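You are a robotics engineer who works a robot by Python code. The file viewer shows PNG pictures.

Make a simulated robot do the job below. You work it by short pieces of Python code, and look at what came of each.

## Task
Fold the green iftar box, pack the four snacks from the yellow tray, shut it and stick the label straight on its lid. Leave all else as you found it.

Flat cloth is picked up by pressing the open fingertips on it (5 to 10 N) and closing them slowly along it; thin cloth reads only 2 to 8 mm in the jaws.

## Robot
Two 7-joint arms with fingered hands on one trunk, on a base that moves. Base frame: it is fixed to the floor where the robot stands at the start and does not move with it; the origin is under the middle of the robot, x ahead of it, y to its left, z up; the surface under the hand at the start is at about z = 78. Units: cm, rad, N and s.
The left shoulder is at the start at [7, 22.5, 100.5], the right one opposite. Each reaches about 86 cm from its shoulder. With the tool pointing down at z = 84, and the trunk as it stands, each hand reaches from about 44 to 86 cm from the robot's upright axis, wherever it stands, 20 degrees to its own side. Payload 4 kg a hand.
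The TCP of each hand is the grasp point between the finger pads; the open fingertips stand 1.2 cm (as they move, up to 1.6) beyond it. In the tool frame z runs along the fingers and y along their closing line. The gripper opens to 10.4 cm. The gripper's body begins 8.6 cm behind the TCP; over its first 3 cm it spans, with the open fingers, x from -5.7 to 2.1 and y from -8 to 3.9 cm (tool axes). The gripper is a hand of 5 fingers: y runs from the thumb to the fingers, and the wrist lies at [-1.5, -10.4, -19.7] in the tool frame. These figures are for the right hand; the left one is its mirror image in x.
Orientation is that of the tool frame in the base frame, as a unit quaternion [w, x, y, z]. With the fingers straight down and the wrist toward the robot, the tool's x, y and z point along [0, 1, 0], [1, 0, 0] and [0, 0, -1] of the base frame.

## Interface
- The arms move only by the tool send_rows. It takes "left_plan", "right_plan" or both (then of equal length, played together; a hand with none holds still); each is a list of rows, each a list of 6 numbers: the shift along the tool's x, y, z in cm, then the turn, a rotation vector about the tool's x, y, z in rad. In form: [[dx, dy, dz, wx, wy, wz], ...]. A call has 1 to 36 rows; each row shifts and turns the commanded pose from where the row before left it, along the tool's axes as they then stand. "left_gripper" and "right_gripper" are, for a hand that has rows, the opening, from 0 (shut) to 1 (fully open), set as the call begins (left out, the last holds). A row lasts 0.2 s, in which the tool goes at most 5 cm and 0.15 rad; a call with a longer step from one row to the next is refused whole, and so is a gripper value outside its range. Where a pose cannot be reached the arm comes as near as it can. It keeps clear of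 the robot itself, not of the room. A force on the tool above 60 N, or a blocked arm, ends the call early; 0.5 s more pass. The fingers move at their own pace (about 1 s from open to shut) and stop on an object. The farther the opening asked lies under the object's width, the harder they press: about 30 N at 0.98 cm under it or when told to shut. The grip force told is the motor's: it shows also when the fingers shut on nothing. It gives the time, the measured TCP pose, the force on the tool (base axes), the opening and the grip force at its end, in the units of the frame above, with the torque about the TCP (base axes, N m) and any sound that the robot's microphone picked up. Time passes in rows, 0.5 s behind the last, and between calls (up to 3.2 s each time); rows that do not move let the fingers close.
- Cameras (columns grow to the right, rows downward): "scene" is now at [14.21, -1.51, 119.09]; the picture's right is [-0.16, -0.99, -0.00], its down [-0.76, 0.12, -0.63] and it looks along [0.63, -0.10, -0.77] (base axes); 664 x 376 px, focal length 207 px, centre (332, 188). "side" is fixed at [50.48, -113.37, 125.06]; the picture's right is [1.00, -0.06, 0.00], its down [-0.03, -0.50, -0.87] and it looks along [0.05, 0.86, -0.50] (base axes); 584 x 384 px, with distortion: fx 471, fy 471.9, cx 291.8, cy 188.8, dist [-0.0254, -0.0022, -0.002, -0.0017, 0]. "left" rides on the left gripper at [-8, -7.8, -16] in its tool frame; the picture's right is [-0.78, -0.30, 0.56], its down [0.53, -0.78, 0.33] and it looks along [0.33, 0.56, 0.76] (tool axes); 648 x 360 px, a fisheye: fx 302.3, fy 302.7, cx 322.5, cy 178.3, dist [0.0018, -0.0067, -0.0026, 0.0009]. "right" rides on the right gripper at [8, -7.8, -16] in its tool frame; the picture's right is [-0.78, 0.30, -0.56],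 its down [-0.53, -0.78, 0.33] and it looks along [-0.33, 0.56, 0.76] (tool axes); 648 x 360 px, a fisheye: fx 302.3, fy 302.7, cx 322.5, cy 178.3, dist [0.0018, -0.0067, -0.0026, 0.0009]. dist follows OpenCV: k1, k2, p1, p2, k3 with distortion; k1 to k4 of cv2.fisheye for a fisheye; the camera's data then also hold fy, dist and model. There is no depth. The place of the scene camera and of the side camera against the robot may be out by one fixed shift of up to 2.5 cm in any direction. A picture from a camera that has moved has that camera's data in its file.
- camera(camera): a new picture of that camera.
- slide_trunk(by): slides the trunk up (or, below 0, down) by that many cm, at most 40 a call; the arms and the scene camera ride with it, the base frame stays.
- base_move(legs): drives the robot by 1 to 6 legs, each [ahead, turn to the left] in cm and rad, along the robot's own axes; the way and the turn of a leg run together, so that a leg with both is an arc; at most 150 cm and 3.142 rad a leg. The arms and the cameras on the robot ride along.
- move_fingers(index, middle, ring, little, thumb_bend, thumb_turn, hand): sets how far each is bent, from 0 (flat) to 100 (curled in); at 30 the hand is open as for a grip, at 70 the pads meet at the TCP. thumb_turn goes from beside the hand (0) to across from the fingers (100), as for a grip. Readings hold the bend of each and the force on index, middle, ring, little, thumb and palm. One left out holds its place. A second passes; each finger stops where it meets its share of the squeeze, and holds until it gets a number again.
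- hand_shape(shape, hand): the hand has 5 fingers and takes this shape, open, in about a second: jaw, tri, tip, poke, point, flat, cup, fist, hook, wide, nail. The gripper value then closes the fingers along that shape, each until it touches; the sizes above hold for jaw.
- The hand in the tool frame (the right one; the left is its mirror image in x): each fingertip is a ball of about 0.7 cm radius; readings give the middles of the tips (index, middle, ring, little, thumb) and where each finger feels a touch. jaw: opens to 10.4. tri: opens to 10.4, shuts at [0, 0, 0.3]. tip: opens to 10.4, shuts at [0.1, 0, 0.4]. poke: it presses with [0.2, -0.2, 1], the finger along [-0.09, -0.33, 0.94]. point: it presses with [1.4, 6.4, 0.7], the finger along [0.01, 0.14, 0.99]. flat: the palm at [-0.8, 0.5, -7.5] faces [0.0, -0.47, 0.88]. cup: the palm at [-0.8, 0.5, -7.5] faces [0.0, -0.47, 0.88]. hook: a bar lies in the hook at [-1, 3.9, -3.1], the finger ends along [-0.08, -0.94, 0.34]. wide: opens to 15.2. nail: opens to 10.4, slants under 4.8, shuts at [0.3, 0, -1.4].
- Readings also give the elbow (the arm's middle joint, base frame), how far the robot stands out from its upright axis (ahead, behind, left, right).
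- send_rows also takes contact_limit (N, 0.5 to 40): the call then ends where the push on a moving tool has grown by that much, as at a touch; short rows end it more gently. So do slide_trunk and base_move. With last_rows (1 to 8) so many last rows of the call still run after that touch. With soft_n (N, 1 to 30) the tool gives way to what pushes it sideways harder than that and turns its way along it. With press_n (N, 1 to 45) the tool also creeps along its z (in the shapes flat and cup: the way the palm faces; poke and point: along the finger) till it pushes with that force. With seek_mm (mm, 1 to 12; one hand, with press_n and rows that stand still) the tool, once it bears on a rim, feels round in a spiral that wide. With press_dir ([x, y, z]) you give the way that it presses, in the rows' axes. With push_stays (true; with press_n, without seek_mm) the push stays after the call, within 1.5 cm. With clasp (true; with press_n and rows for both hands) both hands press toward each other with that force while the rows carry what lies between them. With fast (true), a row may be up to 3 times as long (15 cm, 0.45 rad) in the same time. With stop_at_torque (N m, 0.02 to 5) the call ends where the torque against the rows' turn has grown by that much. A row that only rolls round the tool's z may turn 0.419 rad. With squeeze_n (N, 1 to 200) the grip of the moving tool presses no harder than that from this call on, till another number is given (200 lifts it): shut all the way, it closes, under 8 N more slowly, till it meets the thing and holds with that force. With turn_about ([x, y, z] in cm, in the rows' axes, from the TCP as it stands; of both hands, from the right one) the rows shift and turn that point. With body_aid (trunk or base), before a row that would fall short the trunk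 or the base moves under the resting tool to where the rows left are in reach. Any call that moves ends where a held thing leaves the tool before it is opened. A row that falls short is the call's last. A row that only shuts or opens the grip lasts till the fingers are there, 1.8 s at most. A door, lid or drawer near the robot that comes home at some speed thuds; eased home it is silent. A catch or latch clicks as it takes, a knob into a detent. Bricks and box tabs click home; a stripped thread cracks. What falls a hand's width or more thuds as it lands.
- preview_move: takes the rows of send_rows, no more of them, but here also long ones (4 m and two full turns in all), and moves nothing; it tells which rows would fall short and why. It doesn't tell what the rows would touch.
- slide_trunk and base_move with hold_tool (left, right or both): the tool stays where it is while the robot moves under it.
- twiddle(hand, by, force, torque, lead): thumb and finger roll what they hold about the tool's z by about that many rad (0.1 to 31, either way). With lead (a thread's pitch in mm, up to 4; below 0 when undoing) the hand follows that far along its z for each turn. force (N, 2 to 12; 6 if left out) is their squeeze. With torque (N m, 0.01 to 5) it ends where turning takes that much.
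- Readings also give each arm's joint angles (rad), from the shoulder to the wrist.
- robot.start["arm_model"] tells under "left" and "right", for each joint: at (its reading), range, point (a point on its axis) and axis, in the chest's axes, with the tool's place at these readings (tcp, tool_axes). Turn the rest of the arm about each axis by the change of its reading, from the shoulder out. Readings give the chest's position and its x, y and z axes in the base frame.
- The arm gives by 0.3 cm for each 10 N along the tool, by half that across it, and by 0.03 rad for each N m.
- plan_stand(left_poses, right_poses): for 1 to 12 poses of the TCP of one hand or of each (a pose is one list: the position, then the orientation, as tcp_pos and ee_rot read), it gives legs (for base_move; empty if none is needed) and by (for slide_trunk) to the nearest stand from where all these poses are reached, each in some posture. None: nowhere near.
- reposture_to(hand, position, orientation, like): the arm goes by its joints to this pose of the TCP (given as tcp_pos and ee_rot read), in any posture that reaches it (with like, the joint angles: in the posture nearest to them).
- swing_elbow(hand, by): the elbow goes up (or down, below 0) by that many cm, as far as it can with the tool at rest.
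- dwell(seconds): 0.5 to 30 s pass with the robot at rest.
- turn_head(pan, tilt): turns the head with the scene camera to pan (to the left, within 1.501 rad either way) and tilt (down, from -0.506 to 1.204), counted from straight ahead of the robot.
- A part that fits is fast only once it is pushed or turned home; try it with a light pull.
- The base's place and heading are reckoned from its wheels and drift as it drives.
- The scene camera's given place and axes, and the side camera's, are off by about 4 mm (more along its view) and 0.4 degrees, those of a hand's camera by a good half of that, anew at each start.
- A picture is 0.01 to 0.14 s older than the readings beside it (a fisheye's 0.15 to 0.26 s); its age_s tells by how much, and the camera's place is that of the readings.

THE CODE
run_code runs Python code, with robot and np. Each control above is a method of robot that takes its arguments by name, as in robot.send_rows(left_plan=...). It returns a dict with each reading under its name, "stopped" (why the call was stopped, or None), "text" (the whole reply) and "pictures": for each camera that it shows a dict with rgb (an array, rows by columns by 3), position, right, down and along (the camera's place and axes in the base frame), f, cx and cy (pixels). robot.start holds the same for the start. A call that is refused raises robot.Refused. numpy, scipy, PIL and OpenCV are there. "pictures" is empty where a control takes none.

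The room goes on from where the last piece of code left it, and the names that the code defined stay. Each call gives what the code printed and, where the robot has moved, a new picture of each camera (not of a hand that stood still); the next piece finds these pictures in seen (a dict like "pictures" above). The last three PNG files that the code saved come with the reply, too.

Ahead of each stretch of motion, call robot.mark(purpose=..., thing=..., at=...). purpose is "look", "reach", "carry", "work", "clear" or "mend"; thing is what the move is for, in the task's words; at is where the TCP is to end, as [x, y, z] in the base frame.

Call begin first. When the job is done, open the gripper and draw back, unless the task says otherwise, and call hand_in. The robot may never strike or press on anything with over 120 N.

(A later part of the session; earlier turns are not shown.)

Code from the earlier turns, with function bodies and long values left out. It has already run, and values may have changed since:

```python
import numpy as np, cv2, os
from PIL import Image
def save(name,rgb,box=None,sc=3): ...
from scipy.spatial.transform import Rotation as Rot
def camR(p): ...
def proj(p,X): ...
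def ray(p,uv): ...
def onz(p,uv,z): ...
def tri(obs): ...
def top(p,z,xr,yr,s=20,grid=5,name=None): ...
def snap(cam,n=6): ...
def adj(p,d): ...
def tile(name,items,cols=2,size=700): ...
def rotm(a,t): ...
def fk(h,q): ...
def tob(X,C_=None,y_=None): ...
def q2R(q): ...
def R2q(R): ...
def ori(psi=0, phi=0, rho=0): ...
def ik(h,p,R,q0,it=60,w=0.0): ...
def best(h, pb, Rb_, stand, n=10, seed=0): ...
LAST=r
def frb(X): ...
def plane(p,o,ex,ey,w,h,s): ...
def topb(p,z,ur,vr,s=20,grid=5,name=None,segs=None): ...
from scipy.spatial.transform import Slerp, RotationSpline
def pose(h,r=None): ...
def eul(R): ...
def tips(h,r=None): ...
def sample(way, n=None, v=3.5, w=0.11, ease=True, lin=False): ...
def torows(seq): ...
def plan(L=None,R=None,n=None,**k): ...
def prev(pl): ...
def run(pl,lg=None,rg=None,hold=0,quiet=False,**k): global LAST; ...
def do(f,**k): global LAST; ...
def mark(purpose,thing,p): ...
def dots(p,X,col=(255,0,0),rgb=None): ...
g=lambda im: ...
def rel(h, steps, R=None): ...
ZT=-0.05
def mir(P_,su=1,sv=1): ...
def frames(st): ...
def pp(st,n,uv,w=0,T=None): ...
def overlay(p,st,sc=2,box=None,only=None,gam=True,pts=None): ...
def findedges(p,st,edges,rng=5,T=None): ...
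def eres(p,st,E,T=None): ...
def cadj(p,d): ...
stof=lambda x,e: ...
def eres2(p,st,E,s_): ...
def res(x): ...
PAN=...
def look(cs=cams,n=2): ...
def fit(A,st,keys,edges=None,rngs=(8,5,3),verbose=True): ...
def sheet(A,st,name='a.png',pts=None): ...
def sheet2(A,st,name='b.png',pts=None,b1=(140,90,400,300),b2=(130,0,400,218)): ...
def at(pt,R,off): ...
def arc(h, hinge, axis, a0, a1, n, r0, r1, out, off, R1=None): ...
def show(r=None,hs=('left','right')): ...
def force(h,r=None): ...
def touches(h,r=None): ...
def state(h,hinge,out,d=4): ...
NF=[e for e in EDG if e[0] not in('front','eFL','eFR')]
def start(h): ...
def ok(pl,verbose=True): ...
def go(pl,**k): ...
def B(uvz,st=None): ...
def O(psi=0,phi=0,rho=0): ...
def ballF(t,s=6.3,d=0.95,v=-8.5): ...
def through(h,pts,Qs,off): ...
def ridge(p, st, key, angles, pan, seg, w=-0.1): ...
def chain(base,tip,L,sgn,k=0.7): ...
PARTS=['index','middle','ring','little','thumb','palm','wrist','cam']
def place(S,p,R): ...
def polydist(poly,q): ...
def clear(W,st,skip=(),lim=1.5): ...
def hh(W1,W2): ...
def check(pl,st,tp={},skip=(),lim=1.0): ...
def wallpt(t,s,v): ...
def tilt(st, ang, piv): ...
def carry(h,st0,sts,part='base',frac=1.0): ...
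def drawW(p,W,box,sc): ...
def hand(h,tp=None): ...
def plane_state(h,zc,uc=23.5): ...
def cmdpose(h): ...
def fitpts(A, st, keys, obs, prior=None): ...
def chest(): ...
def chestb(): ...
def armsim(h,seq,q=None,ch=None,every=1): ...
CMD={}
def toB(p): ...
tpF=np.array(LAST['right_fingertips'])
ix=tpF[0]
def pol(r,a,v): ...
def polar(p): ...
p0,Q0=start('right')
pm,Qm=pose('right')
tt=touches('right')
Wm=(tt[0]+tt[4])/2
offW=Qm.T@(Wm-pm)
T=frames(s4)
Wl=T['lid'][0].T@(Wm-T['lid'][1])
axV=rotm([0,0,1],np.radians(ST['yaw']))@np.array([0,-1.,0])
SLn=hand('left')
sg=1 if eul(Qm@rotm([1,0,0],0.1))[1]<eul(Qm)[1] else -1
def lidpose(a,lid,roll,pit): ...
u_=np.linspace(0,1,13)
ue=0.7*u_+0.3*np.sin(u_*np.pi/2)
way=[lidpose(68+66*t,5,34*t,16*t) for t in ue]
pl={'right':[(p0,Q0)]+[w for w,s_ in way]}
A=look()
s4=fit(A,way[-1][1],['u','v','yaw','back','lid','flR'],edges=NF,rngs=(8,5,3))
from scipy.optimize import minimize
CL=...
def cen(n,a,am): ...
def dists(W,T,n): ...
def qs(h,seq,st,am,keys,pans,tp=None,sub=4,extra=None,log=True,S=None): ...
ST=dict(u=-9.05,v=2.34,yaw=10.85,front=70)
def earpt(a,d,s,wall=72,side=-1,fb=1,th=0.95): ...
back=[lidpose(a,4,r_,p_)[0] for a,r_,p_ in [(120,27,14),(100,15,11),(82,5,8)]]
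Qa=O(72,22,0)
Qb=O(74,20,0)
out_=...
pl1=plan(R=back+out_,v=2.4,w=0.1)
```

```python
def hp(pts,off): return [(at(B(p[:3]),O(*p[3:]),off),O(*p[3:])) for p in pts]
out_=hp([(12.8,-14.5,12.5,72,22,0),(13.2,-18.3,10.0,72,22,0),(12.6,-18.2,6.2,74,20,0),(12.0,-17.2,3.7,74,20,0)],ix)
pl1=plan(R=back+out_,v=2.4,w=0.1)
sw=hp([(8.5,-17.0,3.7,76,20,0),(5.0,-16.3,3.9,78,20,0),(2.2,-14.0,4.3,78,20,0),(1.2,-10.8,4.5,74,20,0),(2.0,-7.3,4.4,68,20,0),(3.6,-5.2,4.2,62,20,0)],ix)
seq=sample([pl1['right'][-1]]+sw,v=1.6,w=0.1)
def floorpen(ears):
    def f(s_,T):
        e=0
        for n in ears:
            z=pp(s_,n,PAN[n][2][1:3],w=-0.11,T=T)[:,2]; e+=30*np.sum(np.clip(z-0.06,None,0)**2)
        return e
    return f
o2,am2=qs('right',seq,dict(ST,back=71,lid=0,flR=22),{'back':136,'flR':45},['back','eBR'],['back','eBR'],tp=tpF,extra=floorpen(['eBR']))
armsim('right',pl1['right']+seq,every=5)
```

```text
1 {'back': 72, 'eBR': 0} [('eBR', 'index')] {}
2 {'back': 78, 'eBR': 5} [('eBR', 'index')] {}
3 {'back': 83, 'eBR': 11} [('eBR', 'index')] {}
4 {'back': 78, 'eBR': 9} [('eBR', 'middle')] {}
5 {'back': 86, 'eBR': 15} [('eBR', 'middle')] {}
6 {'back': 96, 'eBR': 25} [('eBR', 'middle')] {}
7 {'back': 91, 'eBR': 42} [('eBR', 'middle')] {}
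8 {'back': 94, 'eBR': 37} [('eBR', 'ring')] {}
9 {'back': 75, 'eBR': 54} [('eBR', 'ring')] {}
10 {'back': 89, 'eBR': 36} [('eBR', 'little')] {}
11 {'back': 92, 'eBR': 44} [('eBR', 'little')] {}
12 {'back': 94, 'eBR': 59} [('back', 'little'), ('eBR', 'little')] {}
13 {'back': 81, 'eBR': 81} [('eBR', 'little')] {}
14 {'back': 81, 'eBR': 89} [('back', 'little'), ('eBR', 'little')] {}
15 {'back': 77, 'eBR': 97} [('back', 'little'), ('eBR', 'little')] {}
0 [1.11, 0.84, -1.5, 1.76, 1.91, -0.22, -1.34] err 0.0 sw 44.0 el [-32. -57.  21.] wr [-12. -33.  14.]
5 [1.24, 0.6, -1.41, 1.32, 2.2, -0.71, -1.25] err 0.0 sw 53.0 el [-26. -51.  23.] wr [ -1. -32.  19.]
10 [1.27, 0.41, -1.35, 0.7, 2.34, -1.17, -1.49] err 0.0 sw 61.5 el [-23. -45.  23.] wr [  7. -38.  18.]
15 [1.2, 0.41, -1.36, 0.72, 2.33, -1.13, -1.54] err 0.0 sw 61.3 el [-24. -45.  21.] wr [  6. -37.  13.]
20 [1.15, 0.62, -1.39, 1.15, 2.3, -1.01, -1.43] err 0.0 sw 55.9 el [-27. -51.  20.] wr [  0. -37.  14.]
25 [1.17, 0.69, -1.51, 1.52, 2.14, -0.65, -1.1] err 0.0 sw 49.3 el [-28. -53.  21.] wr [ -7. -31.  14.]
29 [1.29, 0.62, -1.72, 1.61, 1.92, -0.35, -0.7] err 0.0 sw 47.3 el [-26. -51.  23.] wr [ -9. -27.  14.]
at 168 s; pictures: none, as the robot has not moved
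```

```python
out_=hp([(12.8,-14.5,12.5,73,22,0),(13.2,-18.6,10.8,76,19,0)],ix)
pl1=plan(R=back+out_,v=2.4,w=0.1)
mark('clear','lid of the green iftar box',pl1['right'][-1][0])
r=go(pl1); keep=CMD['right']
r=do('hand_shape',shape='point',hand='right'); show(); print(LAST['right_fingertips'],LAST['right_bend']); CMD['right']=keep
tpP=np.array(LAST['right_fingertips'])
A=look(); s4=fit(A,dict(ST,back=70,lid=0,flR=24),['u','v','yaw','back','lid','flR'],edges=NF,rngs=(10,6,3)); sheet(A,s4); sheet2(A,s4,b1=(140,40,400,250))
```

```text
t: 171.0
right p [  8.46 -21.63   5.48] eul [87.  19.1  0.1] F [0.1 0.2 0. ] w 9.58 ff [0.0, 0.0, 0.1, 0.0, 0.0, 0.0] q [1.34, 0.32, -1.32, 0.52, 2.3, -1.31, -1.52] el [-22. -42.  24.]
   tips [[7.64, -13.28, 10.88], [10.07, -12.33, 10.76], [12.08, -13.34, 10.57], [14.24, -16.06, 11.29], [4.58, -17.59, 11.83]] touch {}
t: 171.9
left p [-15.56  13.63   0.79] eul [-76.7   4.2  39. ] F [ 1.7  1.3 25.5] w 9.53 ff [13.2, 0.0, 0.0, 0.1, 13.1, 0.0] q [0.43, 1.43, -0.96, 2.28, 0.73, -0.36, -0.43] el [-49.  44.  26.]
   tips [[-14.95, 7.55, 0.46], [-13.55, 8.06, 1.38], [-17.38, 14.34, 6.66], [-16.91, 14.59, 7.77], [-16.14, 19.42, 0.68]] touch {0: [-15.02, 7.08, -0.02], 4: [-16.14, 20.1, -0.0]}
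right p [  8.45 -21.62   5.47] eul [87.  19.1  0.1] F [-0.1 -0.8 -0.2] w 0.0 ff [0.1, 0.1, 0.0, 0.0, 0.0, 0.1] q [1.34, 0.32, -1.32, 0.52, 2.3, -1.31, -1.52] el [-22. -42.  24.]
   tips [[7.48, -15.57, 7.69], [9.22, -24.11, 10.32], [10.8, -24.59, 10.73], [12.01, -24.67, 10.83], [6.57, -19.29, 9.02]] touch {}
[[1.3, 6.39, -0.14], [-0.89, -0.72, -5.38], [-2.49, -0.96, -5.9], [-3.7, -0.94, -6.0], [2.01, 3.27, -2.62]] [28.0, 98.0, 98.0, 95.0, 95.0, 56.0]
{'u': -9.02, 'v': 2.29, 'yaw': 10.87, 'back': 59.64, 'lid': 1.52, 'flR': 22.61} {'left': (6, 0.46), 'right': (33, 0.96), 'side': (34, 1.06), 'scene': (59, 0.36)}
at 173 s; pictures: scene, right, side, a.png, b.png
```

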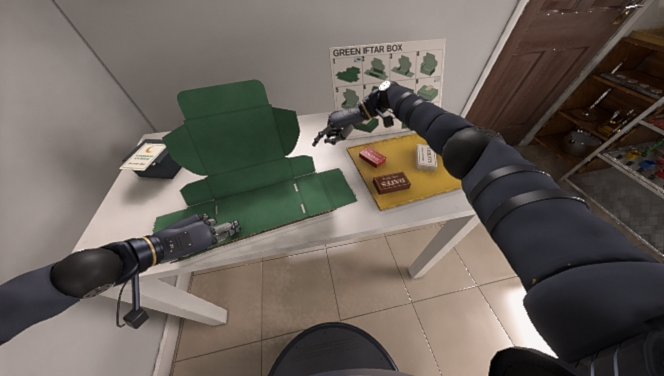

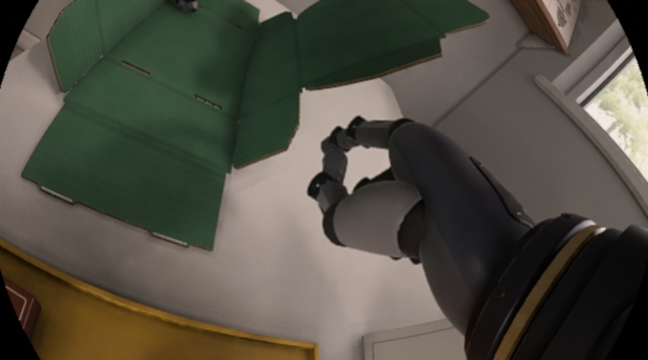

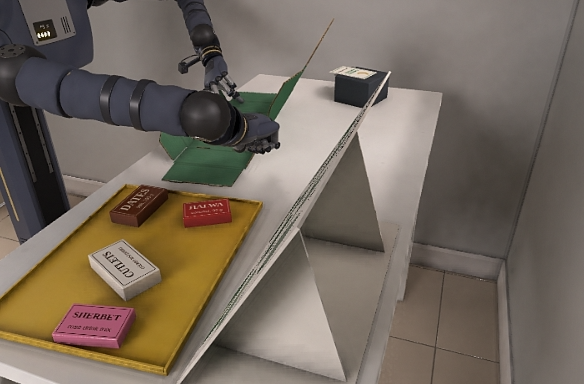

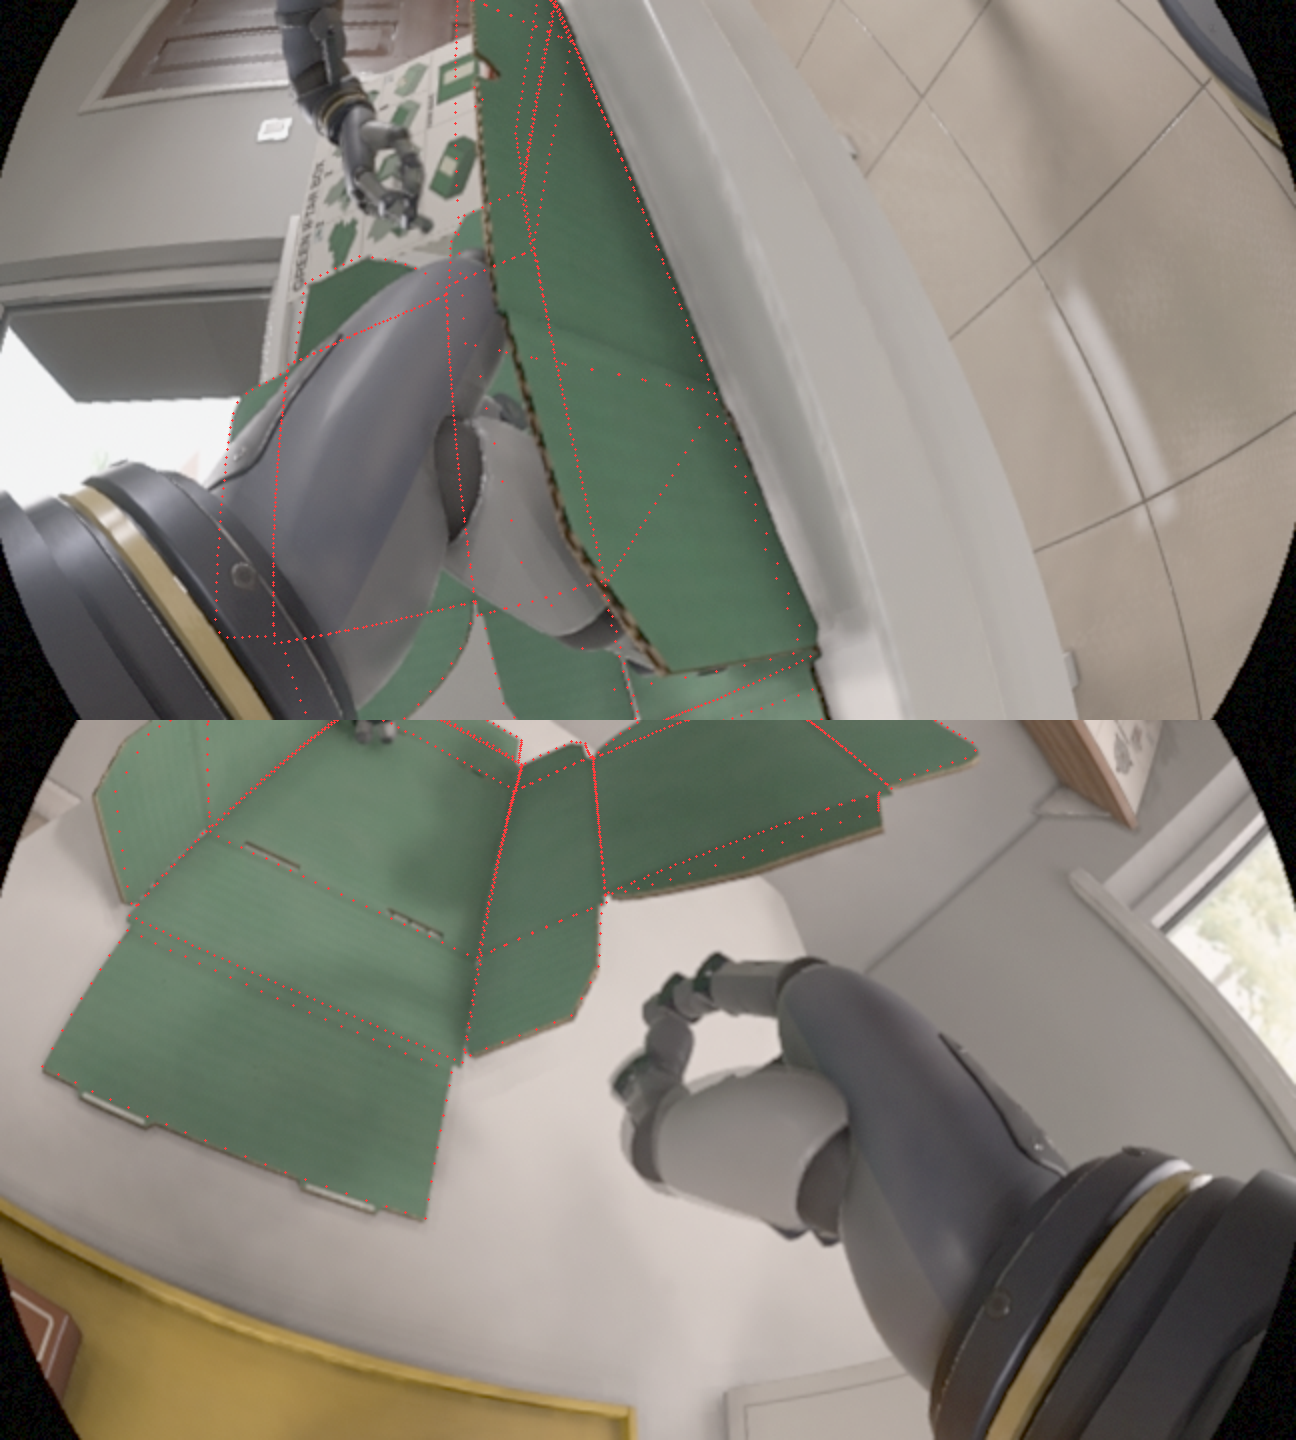

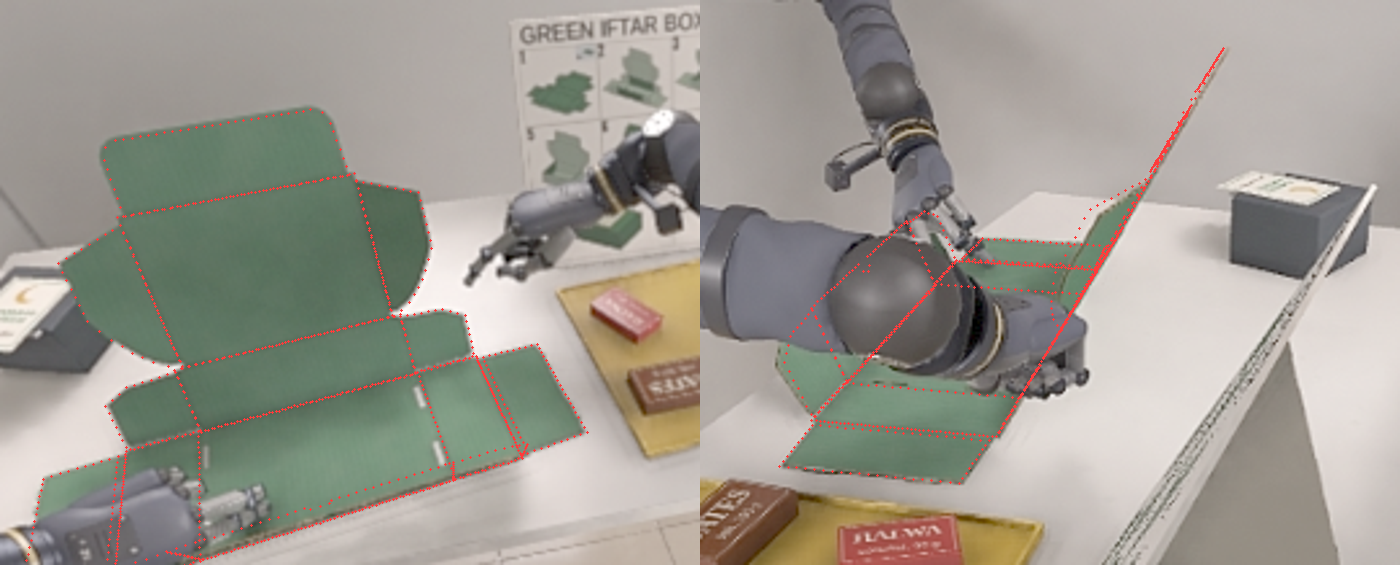

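```python
A=look(); s4=fit(A,s4,['u','v','yaw','back','lid','flR'],edges=NF,rngs=(6,3))
SP=hand('right',tpP); W=place(SP,*pose('right'))
def dw(p,W,box,sc):
    im=np.array(Image.fromarray(g(p['rgb'])).crop(box).resize((int((box[2]-box[0])*sc),int((box[3]-box[1])*sc)),Image.BICUBIC))
    X=frb(W[:,:3]); uv=(proj(p,X)-box[:2])*sc; d=np.linalg.norm(X-p['position'],axis=1)
    for (u,v),dd,w in zip(uv,d,W):
        if w[4]<5: cv2.circle(im,(int(u),int(v)),int(w[3]/dd*p['f']*sc),[(255,0,0),(0,255,0),(0,255,255),(255,0,255),(255,255,0)][int(w[4])],1)
    return im
Image.fromarray(np.hstack([dw(A['right'],W,(270,80,470,280),3),dw(A['left'],W,(140,30,240,130),6)])).save('a.png')
```

```text
{'u': -9.05, 'v': 2.3, 'yaw': 10.96, 'back': 58.86, 'lid': 1.79, 'flR': 19.94} {'left': (16, 0.55), 'right': (40, 0.84), 'side': (43, 1.01), 'scene': (59, 0.47)}
at 176 s; pictures: a.png
```

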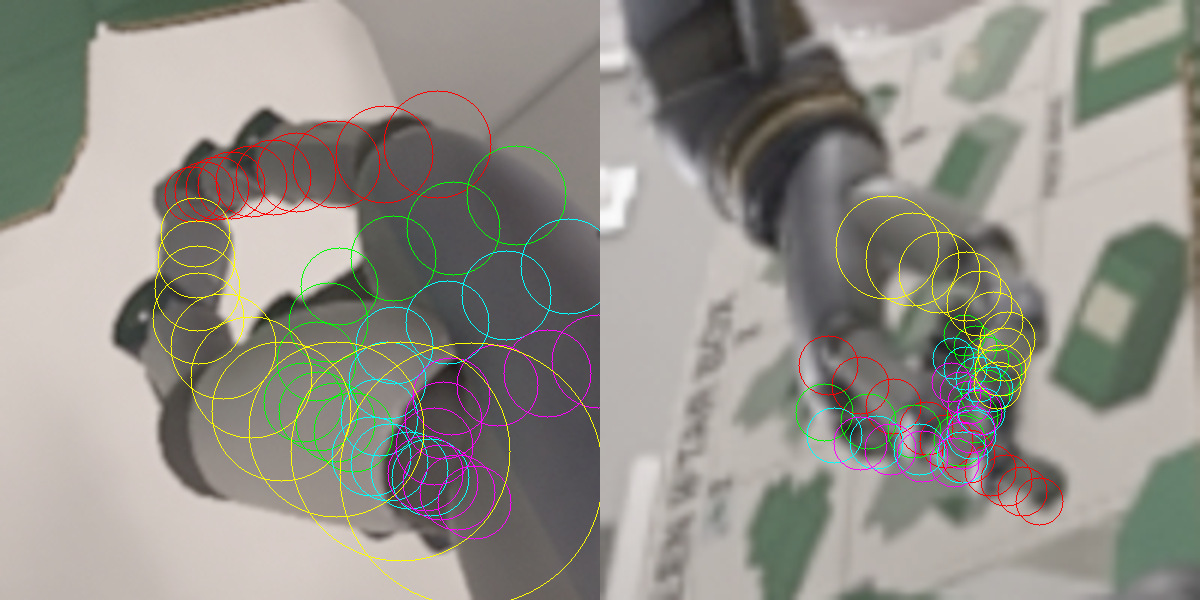

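```python
_hand0=hand
def hand(h,tp=None):
    tp_=np.array(LAST[h+'_fingertips'] if tp is None else tp,float).copy(); S=_hand0(h,tp); m=1 if h=='right' else -1; tp_[:,0]*=m
    if 1.2<tp_[4,0]<3 and tp_[4,1]>2:   # folded thumb (point, fist)
        c=[np.array(x_) for x_ in ([0.8,-3,-9],[1.9,-2.2,-4.6],[2.1,0.9,-2.3],tp_[4])]; rr=[1.8,1.15,0.9,0.75]; N=[]
        for j in range(3):
            for t in (0,0.33,0.67): N.append((*(c[j]*(1-t)+c[j+1]*t),rr[j]*(1-t)+rr[j+1]*t,4))
        N.append((*c[3],rr[3],4)); N=np.array(N); N[:,0]*=m; S=np.vstack([S[S[:,4]!=4],N])
    return S
ST=dict(u=-9.05,v=2.3,yaw=10.9,front=72); pt=tpP[0]
print(toB(tips('right')[0]))
wB=hp([(12.7,-18.6,4.6,77,17,0),(11.8,-17.0,3.2,78,17,0),(8.5,-16.9,3.4,80,17,0),(5.3,-16.3,3.9,82,17,0),(3.2,-14.0,4.5,82,17,0),(3.2,-11.0,4.9,80,17,0),(4.6,-8.4,4.8,76,17,0),(6.6,-7.4,4.3,72,17,0)],pt)
plB=plan(R=wB,v=1.7,w=0.1)
o2,am2=qs('right',plB['right'],dict(ST,back=59,lid=1,flR=22),{'back':111,'flR':42},['back','eBR'],['back','eBR'],tp=tpP,extra=floorpen(['eBR']))
armsim('right',plB['right'],every=5)
```

```text
[ 12.84817134 -20.67385939   7.69488442]
1 {'back': 59, 'eBR': 0} [] {}
2 {'back': 59, 'eBR': 0} [] {}
3 {'back': 59, 'eBR': 0} [] {}
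4 {'back': 59, 'eBR': 0} [] {}
5 {'back': 62, 'eBR': 3} [('eBR', 'index')] {}
6 {'back': 71, 'eBR': 11} [('eBR', 'index')] {}
7 {'back': 71, 'eBR': 27} [('eBR', 'index')] {}
8 {'back': 59, 'eBR': 14} [] {}
9 {'back': 59, 'eBR': 14} [] {}
10 {'back': 59, 'eBR': 14} [] {}
11 {'back': 59, 'eBR': 14} [] {}
12 {'back': 59, 'eBR': 14} [] {}
13 {'back': 59, 'eBR': 14} [] {}
14 {'back': 59, 'eBR': 14} [] {}
15 {'back': 59, 'eBR': 14} [] {}
16 {'back': 59, 'eBR': 14} [] {}
0 [1.34, 0.34, -1.33, 0.57, 2.3, -1.3, -1.5] err 0.0 sw 62.5 el [-22. -43.  24.] wr [  9. -38.  21.]
5 [1.27, 0.3, -1.36, 0.6, 2.27, -1.23, -1.52] err 0.0 sw 62.3 el [-22. -41.  22.] wr [  8. -34.  17.]
10 [1.23, 0.56, -1.4, 1.2, 2.21, -1.04, -1.3] err 0.0 sw 55.0 el [-25. -49.  22.] wr [  1. -33.  18.]
15 [1.26, 0.49, -1.48, 1.3, 2.11, -0.8, -1.04] err 0.0 sw 53.4 el [-24. -47.  23.] wr [ -1. -26.  18.]
16 [1.27, 0.47, -1.48, 1.28, 2.09, -0.77, -1.02] err 0.0 sw 53.8 el [-24. -47.  22.] wr [ -1. -26.  18.]
at 176 s; pictures: none, as the robot has not moved
```

```python
def frs(st,names):
    T={'base':(rotm([0,0,1],np.radians(st.get('yaw',0)))@rotm([1,0,0],np.radians(st.get('rx',0)))@rotm([0,1,0],np.radians(st.get('ry',0))),np.array([st.get('u',0),st.get('v',0),ZT+st.get('z',0)]))}
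    def get(n):
        if n not in T:
            par,hg,_=PAN[n]; Rp,tp=get(par); o=np.array([*hg[0],-0.1]); a=np.radians(st.get(n,0)); c,s=np.cos(a),np.sin(a); x,y=hg[1]
            Rh=np.array([[1,0,0],[0,c,-s*x],[0,s*x,c]]) if x else np.array([[c,0,s*y],[0,1,0],[-s*y,0,c]])
            T[n]=(Rp@Rh,tp+Rp@(o-Rh@o))
        return T[n]
    for n in names: get(n)
    return T
def qs(h,seq,st,am,keys,pans,tp=None,step=0.3,extra=None,log=True,S=None,need=()):
    S=hand(h,tp) if S is None else S; st=dict(st); am=dict(am); out=[]; nm=list(pans)+list(need)
    for i in range(1,len(seq)):
        sl=Slerp([0,1],Rot.from_matrix([seq[i-1][1],seq[i][1]])); W0=place(S,*seq[i-1]); W1=place(S,*seq[i]); m=max(1,int(np.ceil(np.linalg.norm((W1-W0)[S[:,4]<5,:3],axis=1).max()/step)))
        for t in np.linspace(0,1,m+1)[1:]:
            W=place(S,seq[i-1][0]*(1-t)+seq[i][0]*t,sl(t).as_matrix()); x0=np.array([st.get(k,0.) for k in keys],float)
            T=frs(st,nm); Wn={n:W[dists(W,T,n)<1.2] for n in pans}
            def E(x):
                s_=dict(st,**dict(zip(keys,x))); e=sum(cen(k,a,am.get(k,0)) for k,a in zip(keys,x))+2e-3*np.sum((x-x0)**2)+np.sum(np.clip(np.abs(x-x0)-8,0,None)**2)
                T=frs(s_,nm); e+=sum(40*np.sum(np.clip(dists(Wn[n],T,n),None,0)**2) for n in pans if len(Wn[n]))
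                return e+(extra(s_,T) if extra else 0)
            x=minimize(E,x0,method='Nelder-Mead',options=dict(initial_simplex=np.vstack([x0,x0+2*np.eye(len(x0))]),xatol=0.15,fatol=1e-3,maxfev=70*len(x0))).x
            st.update(zip(keys,x))
            for k,a in zip(keys,x): am[k]=max(am.get(k,0),a)
        out.append(dict(st)); T=frames(st)
        if log:
            c=[(n,PARTS[int(W[d.argmin(),4])],tuple(((W[d.argmin(),:3]-T[n][1])@T[n][0])[:2].round(1).tolist())) for n in pans for d in [dists(W,T,n)] if d.min()<0.03]
            print(i,{k:round(st[k]) for k in keys},c,clear(W,st,skip=tuple(pans),lim=0.7))
    return out,am
import time; t0=time.time()
o2,am2=qs('right',plB['right'],dict(ST,back=59,lid=1,flR=22),{'back':111,'flR':42},['back','eBR'],['back','eBR'],tp=tpP,extra=floorpen(['eBR'])); print(time.time()-t0)
```

```text
1 {'back': 59, 'eBR': 0} [] {}
2 {'back': 59, 'eBR': 0} [] {}
3 {'back': 59, 'eBR': 0} [] {}
4 {'back': 59, 'eBR': 0} [] {}
5 {'back': 63, 'eBR': 3} [('eBR', 'index', (14.4, -18.7))] {}
6 {'back': 71, 'eBR': 11} [('eBR', 'index', (13.8, -18.6))] {}
7 {'back': 70, 'eBR': 27} [('eBR', 'index', (13.3, -18.8))] {}
8 {'back': 64, 'eBR': 48} [('eBR', 'index', (10.6, -17.6))] {}
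9 {'back': 61, 'eBR': 62} [('eBR', 'index', (10.0, -18.4))] {}
10 {'back': 60, 'eBR': 78} [('eBR', 'index', (9.6, -18.7))] {}
11 {'back': 59, 'eBR': 92} [('eBR', 'index', (9.6, -18.8))] {}
12 {'back': 58, 'eBR': 105} [('eBR', 'index', (9.7, -18.8))] {}
13 {'back': 57, 'eBR': 118} [('eBR', 'index', (9.9, -18.7))] {}
14 {'back': 56, 'eBR': 129} [('eBR', 'index', (10.1, -18.7))] {}
15 {'back': 54, 'eBR': 139} [('eBR', 'index', (10.4, -18.5))] {}
16 {'back': 53, 'eBR': 149} [('eBR', 'index', (10.7, -18.0))] {}
1.3046057224273682
at 176 s; pictures: none, as the robot has not moved
```

```python
def ew(lst,side,fb,off): return [(at(earpt(a,d,s,wl,side,fb,th),O(*o),off),O(*o)) for a,d,s,wl,th,o in lst]
wB=hp([(12.7,-18.6,4.6,77,17,0),(11.8,-17.1,3.2,78,17,0)],pt)+ew([(20,4.9,3.3,68,1.1,(80,17,0)),(50,5.2,3.3,64,0.95,(82,17,0)),(85,5.3,3.3,60,0.95,(82,17,0)),(118,5.3,3.3,57,0.95,(79,17,0)),(146,5.3,3.3,54,0.95,(74,17,0))],-1,1,pt)
plB=plan(R=wB,v=1.7,w=0.1)
o2,am2=qs('right',plB['right'],dict(ST,back=59,lid=1,flR=22),{'back':111,'flR':42},['back','eBR'],['back','eBR'],tp=tpP,extra=floorpen(['eBR']))
print([toB(p+Q@pt).round(1).tolist() for p,Q in wB]); print(ok(plB))
```

```text
1 {'back': 59, 'eBR': 0} [] {}
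2 {'back': 59, 'eBR': 0} [] {}
3 {'back': 59, 'eBR': 0} [] {}
4 {'back': 59, 'eBR': 0} [] {}
5 {'back': 64, 'eBR': 4} [('eBR', 'index', (14.3, -18.7))] {}
6 {'back': 71, 'eBR': 14} [('eBR', 'index', (13.6, -18.8))] {}
7 {'back': 70, 'eBR': 30} [('eBR', 'index', (12.6, -18.3))] {}
8 {'back': 66, 'eBR': 52} [('eBR', 'index', (11.4, -17.2))] {}
9 {'back': 62, 'eBR': 73} [('eBR', 'index', (11.4, -17.3))] {}
10 {'back': 59, 'eBR': 90} [('eBR', 'index', (11.2, -17.3))] {}
11 {'back': 56, 'eBR': 107} [('eBR', 'index', (11.1, -17.4))] {}
12 {'back': 54, 'eBR': 121} [('eBR', 'index', (11.1, -17.5))] {}
13 {'back': 53, 'eBR': 133} [('eBR', 'index', (11.1, -17.5))] {}
14 {'back': 51, 'eBR': 144} [('eBR', 'index', (11.1, -17.5))] {}
[[12.7, -18.6, 4.6], [11.8, -17.1, 3.2], [8.5, -17.0, 3.2], [6.3, -16.1, 4.3], [5.1, -13.4, 5.3], [5.5, -10.3, 5.4], [6.9, -8.2, 4.7]]
True
at 178 s; pictures: scene, side
```

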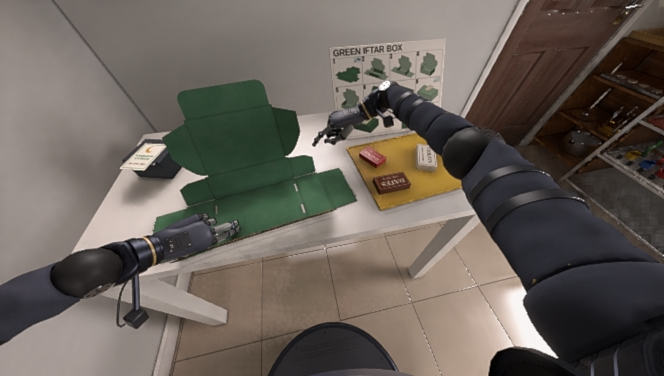

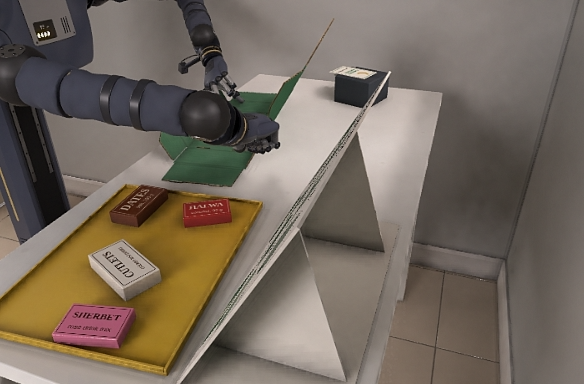

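```python
wB=hp([(12.7,-18.6,4.6,77,17,0),(11.8,-17.1,3.2,78,17,0)],pt)+ew([(20,4.9,3.3,68,1.1,(80,17,0)),(50,5.2,3.3,64,0.95,(82,17,0)),(85,5.3,3.3,60,0.95,(82,17,0)),(120,5.3,3.3,56,0.95,(78,17,0)),(153,5.3,3.3,51,0.95,(70,17,0))],-1,1,pt)
plB=plan(R=wB,v=1.6,w=0.1)
o2,am2=qs('right',plB['right'],dict(ST,back=59,lid=1,flR=22),{'back':111,'flR':42},['back','eBR'],['back','eBR'],tp=tpP,extra=floorpen(['eBR']),log=False); print(o2[-1]); print(clear(place(hand('right',tpP),*plB['right'][-1]),o2[-1]))
mark('work','back right ear of the green iftar box',plB['right'][-1][0])
r=go(plB); show(hs=('left',)); print(toB(tips('right')[0]))
A=look(); s4=fit(A,o2[-1],['u','v','yaw','back','lid','flR'],edges=NF,rngs=(8,5,3)); sheet(A,s4); sheet2(A,s4,b1=(140,40,400,250))
```

```text
{'u': -9.05, 'v': 2.3, 'yaw': 10.9, 'front': 72, 'back': np.float64(50.246172189712524), 'lid': 1, 'flR': 22, 'eBR': np.float64(152.29286742210388)}
{'eBR': (-0.0, 'index'), 'flR': (1.5, 'little')}
t: 181.5
right p [ 0.42 -9.93  2.1 ] eul [80.9 17.4 -0. ] F [-0.6 -0.1  0.6] w 0.0 ff [0.5, 0.0, 0.0, 0.0, 0.0, 0.1] q [1.29, 0.46, -1.52, 1.24, 2.13, -0.73, -1.03] el [-23. -46.  23.]
   tips [[0.02, -3.43, 4.24], [0.96, -12.47, 7.3], [2.5, -13.02, 7.64], [3.58, -13.49, 8.2], [-1.02, -7.5, 5.62]] touch {0: [0.45, -2.76, 3.97]}
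t: 181.5
left p [-15.69  13.63   0.62] eul [-76.4   5.4  39. ] F [ 0.8  2.7 26.6] w 9.89 ff [16.6, 0.0, 0.0, 0.1, 9.1, 0.1] q [0.43, 1.43, -0.97, 2.27, 0.75, -0.32, -0.45] el [-49.  44.  26.]
   tips [[-15.12, 7.55, 0.39], [-13.72, 8.06, 1.31], [-17.53, 14.46, 6.47], [-17.06, 14.72, 7.58], [-16.23, 19.34, 0.49]] touch {0: [-15.19, 7.06, -0.15], 4: [-16.35, 19.98, -0.13]}
[ 7.82565977 -7.34533585  4.24108091]
{'u': -9.12, 'v': 2.33, 'yaw': 11.03, 'back': 46.64, 'lid': 2.75, 'flR': 18.61} {'left': (6, 0.28), 'right': (39, 0.55), 'side': (40, 0.6), 'scene': (51, 0.6)}
at 182 s; pictures: scene, right, left, side, a.png, b.png
```

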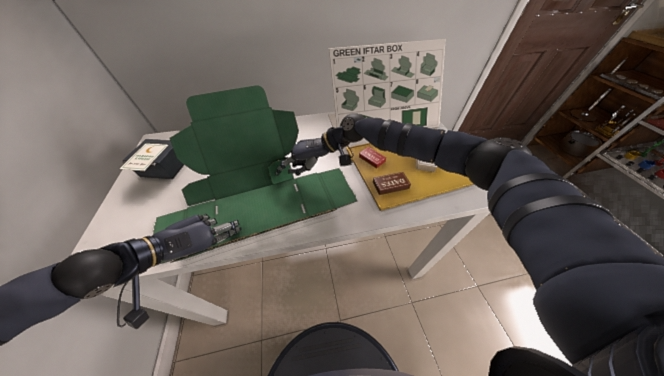

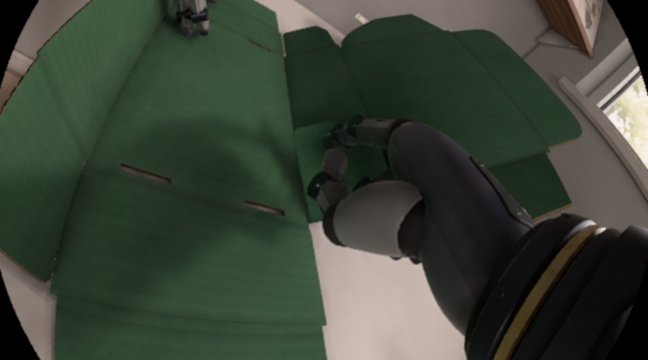

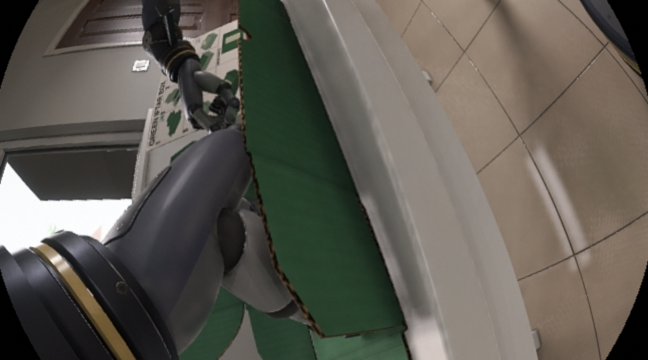

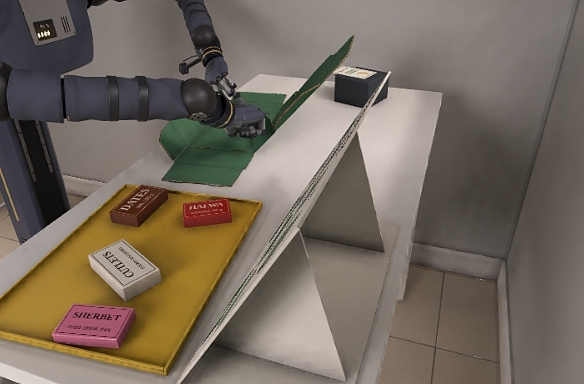

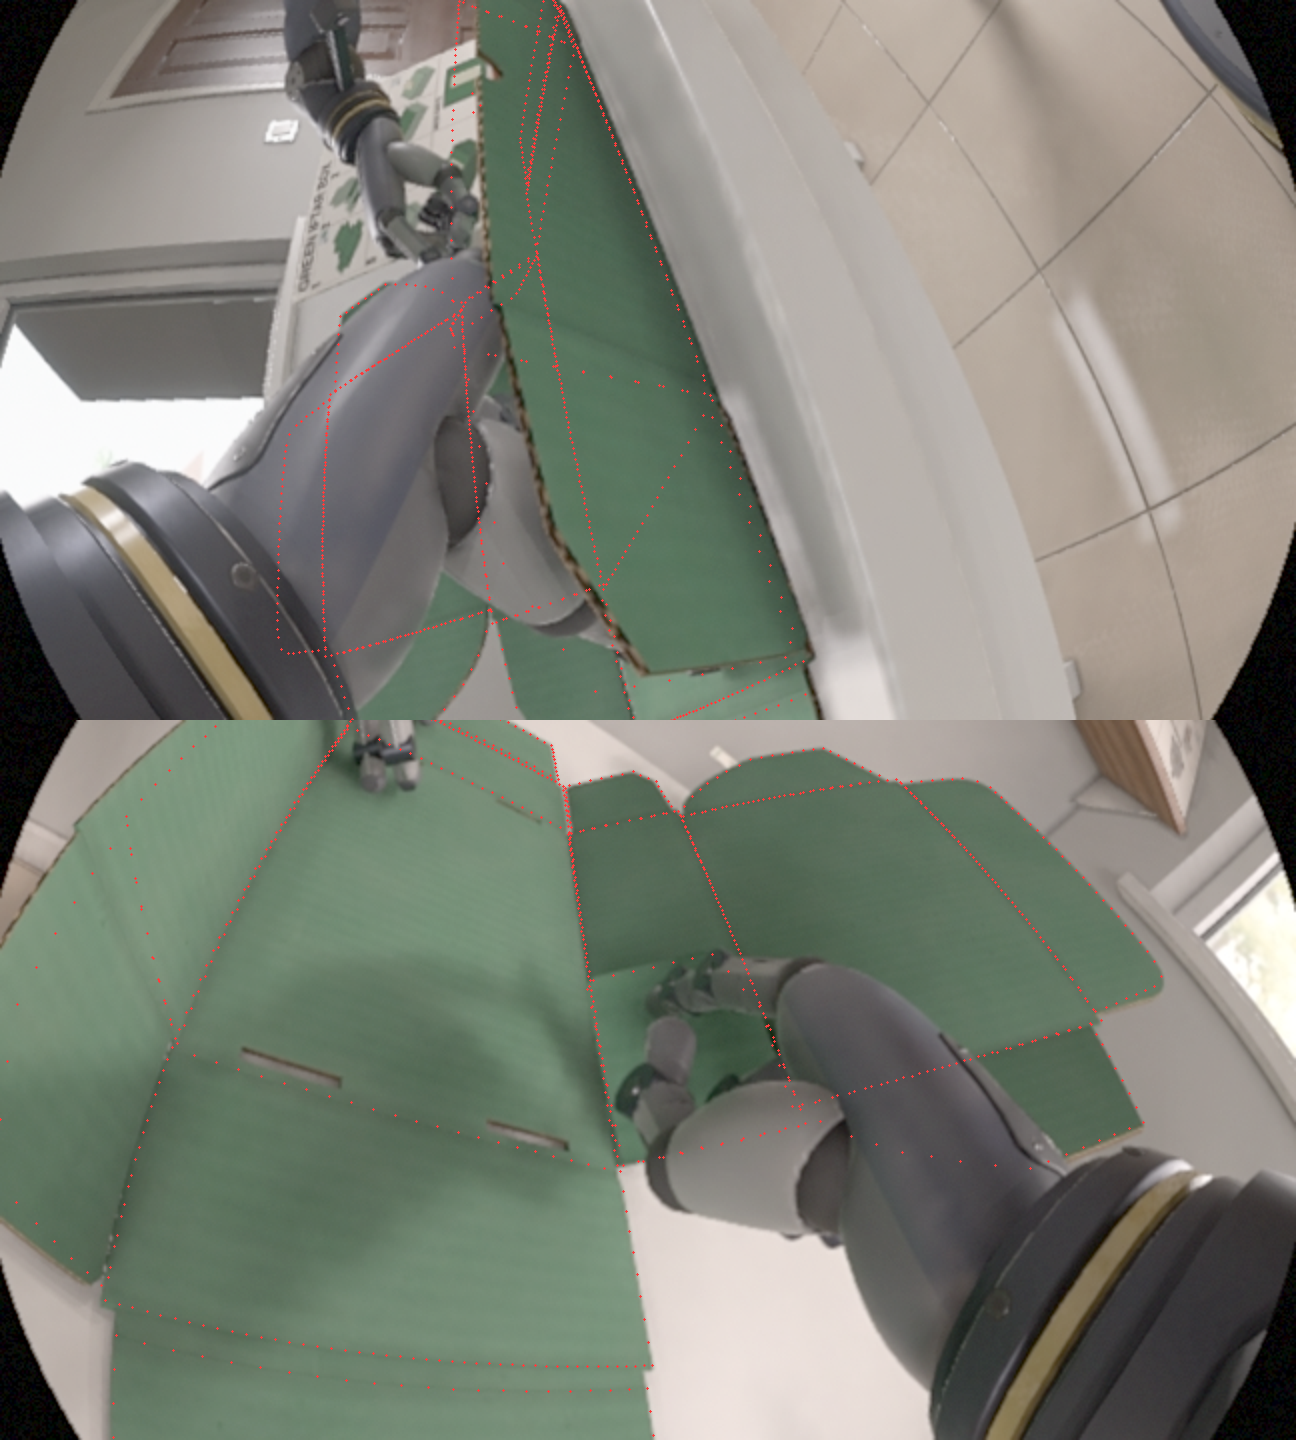

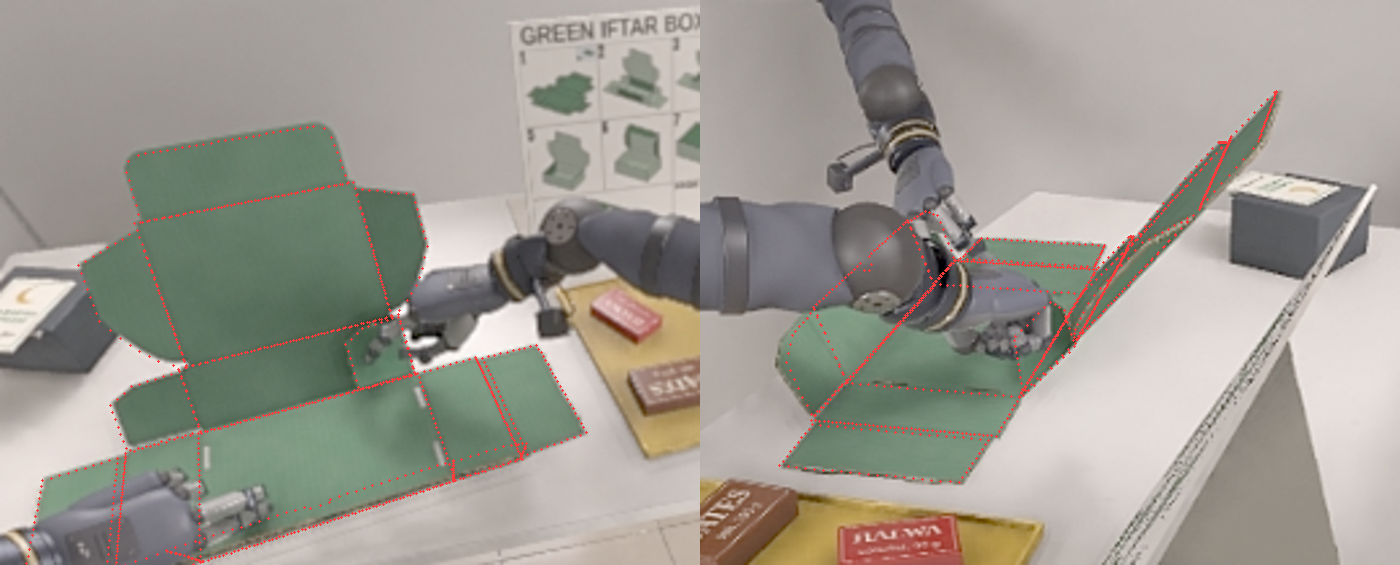

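```python
s5=fitpts(A,s4,['front'],[('right','eFR',(-8.49,-19.46),(45,280.5)),('right','front',(-15.24,-12.08),(38.5,52))])
FW=s5['front']; ST=dict(u=-9.1,v=2.32,yaw=11.0,front=FW)
wF=hp([(5.3,-10.0,5.3,76,17,0),(3.0,-14.3,5.8,82,17,0),(-3,-19.3,6.3,86,17,0),(-9.3,-21.3,5.5,88,17,0),(-12.0,-19.3,4.0,88,17,0),(-11.3,-17.1,3.2,88,17,0)],pt)+ew([(20,4.9,3.3,FW+8,1.1,(88,17,0)),(50,5.2,3.3,FW+6,0.95,(88,17,0)),(85,5.3,3.3,FW+2,0.95,(90,17,0)),(120,5.3,3.3,FW-2,0.95,(94,17,0)),(153,5.3,3.3,FW-7,0.95,(100,17,0))],-1,-1,pt)
plF=plan(R=wF,v=1.9,w=0.1)
o3,am3=qs('right',plF['right'],dict(ST,back=47,eBR=147,lid=2,flR=20),{'back':111,'flR':42,'eBR':147,'front':FW/0.53},['back','eBR','front','eFR'],['back','eBR','front','eFR'],tp=tpP,extra=floorpen(['eFR']))
armsim('right',plF['right'],every=5); print(hh(place(hand('right',tpP),*plF['right'][-1]),place(hand('left'),*pose('left'))))
```

```text
{'front': 60.13} rms 1.98
1 {'back': 53, 'eBR': 141, 'front': 60, 'eFR': 0} [('eBR', 'index', (11.2, -17.3))] {}
2 {'back': 55, 'eBR': 128, 'front': 60, 'eFR': 0} [('eBR', 'index', (11.1, -17.5))] {}
3 {'back': 57, 'eBR': 114, 'front': 60, 'eFR': 0} [('eBR', 'index', (11.0, -17.7))] {}
4 {'back': 59, 'eBR': 100, 'front': 60, 'eFR': 0} [('eBR', 'index', (10.9, -18.1))] {}
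5 {'back': 59, 'eBR': 87, 'front': 60, 'eFR': 0} [('eBR', 'index', (10.7, -18.9))] {}
6 {'back': 59, 'eBR': 80, 'front': 60, 'eFR': 0} [] {}
7 {'back': 59, 'eBR': 79, 'front': 60, 'eFR': 0} [] {}
8 {'back': 59, 'eBR': 79, 'front': 60, 'eFR': 0} [] {}
9 {'back': 59, 'eBR': 79, 'front': 60, 'eFR': 0} [] {}
10 {'back': 59, 'eBR': 79, 'front': 60, 'eFR': 0} [] {}
11 {'back': 59, 'eBR': 79, 'front': 60, 'eFR': 0} [] {}
12 {'back': 59, 'eBR': 79, 'front': 60, 'eFR': 0} [] {}
13 {'back': 59, 'eBR': 79, 'front': 60, 'eFR': 0} [] {}
14 {'back': 59, 'eBR': 79, 'front': 60, 'eFR': 0} [] {}
15 {'back': 59, 'eBR': 79, 'front': 60, 'eFR': 0} [] {}
16 {'back': 59, 'eBR': 79, 'front': 63, 'eFR': 2} [('eFR', 'index', (-14.4, -18.9))] {}
17 {'back': 58, 'eBR': 78, 'front': 71, 'eFR': 10} [('eFR', 'index', (-13.7, -18.7))] {}
18 {'back': 59, 'eBR': 79, 'front': 72, 'eFR': 25} [('eFR', 'index', (-12.6, -18.3))] {}
19 {'back': 59, 'eBR': 79, 'front': 68, 'eFR': 48} [('eFR', 'index', (-11.3, -17.2))] {}
20 {'back': 59, 'eBR': 79, 'front': 65, 'eFR': 66} [('eFR', 'index', (-11.4, -17.3))] {}
21 {'back': 59, 'eBR': 78, 'front': 61, 'eFR': 84} [('eFR', 'index', (-11.2, -17.4))] {}
22 {'back': 59, 'eBR': 79, 'front': 58, 'eFR': 100} [('eFR', 'index', (-11.0, -17.4))] {}
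23 {'back': 58, 'eBR': 79, 'front': 56, 'eFR': 115} [('eFR', 'index', (-11.0, -17.4))] {}
24 {'back': 58, 'eBR': 79, 'front': 55, 'eFR': 127} [('eFR', 'index', (-11.1, -17.5))] {}
25 {'back': 59, 'eBR': 78, 'front': 53, 'eFR': 140} [('eFR', 'index', (-11.1, -17.5))] {}
26 {'back': 59, 'eBR': 79, 'front': 52, 'eFR': 152} [('eFR', 'index', (-11.2, -17.4))] {}
0 [1.3, 0.47, -1.53, 1.26, 2.13, -0.73, -1.01] err 0.0 sw 54.0 el [-23. -47.  23.] wr [ -1. -26.  18.]
5 [1.28, 0.57, -1.45, 1.24, 2.24, -0.99, -1.25] err 0.0 sw 54.3 el [-25. -49.  23.] wr [  0. -32.  20.]
10 [1.25, 0.79, -1.42, 1.43, 2.28, -1.1, -1.35] err 0.0 sw 51.1 el [-29. -55.  24.] wr [ -3. -39.  20.]
15 [1.16, 0.98, -1.45, 1.74, 2.24, -0.97, -1.34] err 0.0 sw 44.3 el [-34. -60.  24.] wr [-11. -40.  18.]
20 [1.23, 0.74, -1.45, 1.51, 2.23, -1.02, -1.31] err 0.0 sw 49.3 el [-28. -54.  23.] wr [ -5. -34.  19.]
25 [1.25, 0.57, -1.47, 1.45, 2.22, -1.07, -1.32] err 0.0 sw 50.5 el [-25. -50.  23.] wr [ -4. -27.  19.]
26 [1.24, 0.55, -1.48, 1.45, 2.22, -1.07, -1.33] err 0.0 sw 50.5 el [-25. -49.  22.] wr [ -4. -26.  18.]
(13.0, 'index', 'middle')
at 182 s; pictures: none, as the robot has not moved
```

```python
wF=hp([(5.3,-10.0,5.3,76,17,0),(3.0,-14.3,5.8,82,17,0),(-3,-19.0,6.2,86,17,0),(-9.3,-21.2,5.5,88,17,0),(-12.4,-19.3,4.0,88,17,0),(-11.5,-17.1,3.2,88,17,0)],pt)+ew([(20,4.9,3.3,65,1.1,(88,17,0)),(50,5.2,3.3,63,0.95,(88,17,0)),(85,5.3,3.3,61,0.95,(90,17,0)),(120,5.3,3.3,60,0.95,(94,17,0)),(152,5.3,3.3,58,0.95,(100,17,0))],-1,-1,pt)
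plF=plan(R=wF,v=1.9,w=0.1)
mark('work','front right ear of the green iftar box',plF['right'][-1][0])
r=go(plF); show(hs=('left',)); print(toB(tips('right')[0]))
A=look(); s4=fit(A,dict(ST,back=59,eBR=78,lid=2,flR=20,front=58,eFR=150),['u','v','yaw','back','lid','flR'],edges=NF,rngs=(8,5,3)); sheet(A,s4); sheet2(A,s4,b1=(140,40,400,250))
```

```text
t: 187.3
right p [-10.81 -11.76   2.03] eul [ 1.108e+02  1.690e+01 -1.000e-01] F [ 0.9  0.7 -0.1] w 0.0 ff [0.7, 0.0, 0.0, 0.0, 0.0, 0.0] q [1.24, 0.54, -1.48, 1.42, 2.22, -1.09, -1.35] el [-25. -48.  22.]
   tips [[-14.13, -6.56, 3.9], [-9.09, -13.66, 7.25], [-7.48, -13.37, 7.59], [-6.32, -13.23, 8.16], [-13.28, -10.35, 5.53]] touch {0: [-14.93, -6.09, 3.56]}
t: 187.3
left p [-15.7   13.63   0.6 ] eul [-76.4   5.4  39. ] F [ 0.8  3.8 28. ] w 9.88 ff [17.8, 0.1, 0.0, 0.0, 9.9, 0.1] q [0.43, 1.44, -0.96, 2.28, 0.76, -0.33, -0.45] el [-49.  44.  26.]
   tips [[-15.13, 7.54, 0.37], [-13.73, 8.05, 1.29], [-17.53, 14.45, 6.45], [-17.07, 14.71, 7.56], [-16.24, 19.34, 0.47]] touch {0: [-15.18, 6.96, -0.18], 4: [-16.3, 20.06, -0.17]}
[-6.63009601 -7.75507602  3.89913205]
{'u': -9.03, 'v': 2.31, 'yaw': 10.89, 'back': 47.02, 'lid': 2.2, 'flR': 25.64} {'left': (8, 1.27), 'right': (17, 0.49), 'side': (40, 0.52), 'scene': (49, 0.42)}
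at 187 s; pictures: scene, right, side, a.png, b.png
```

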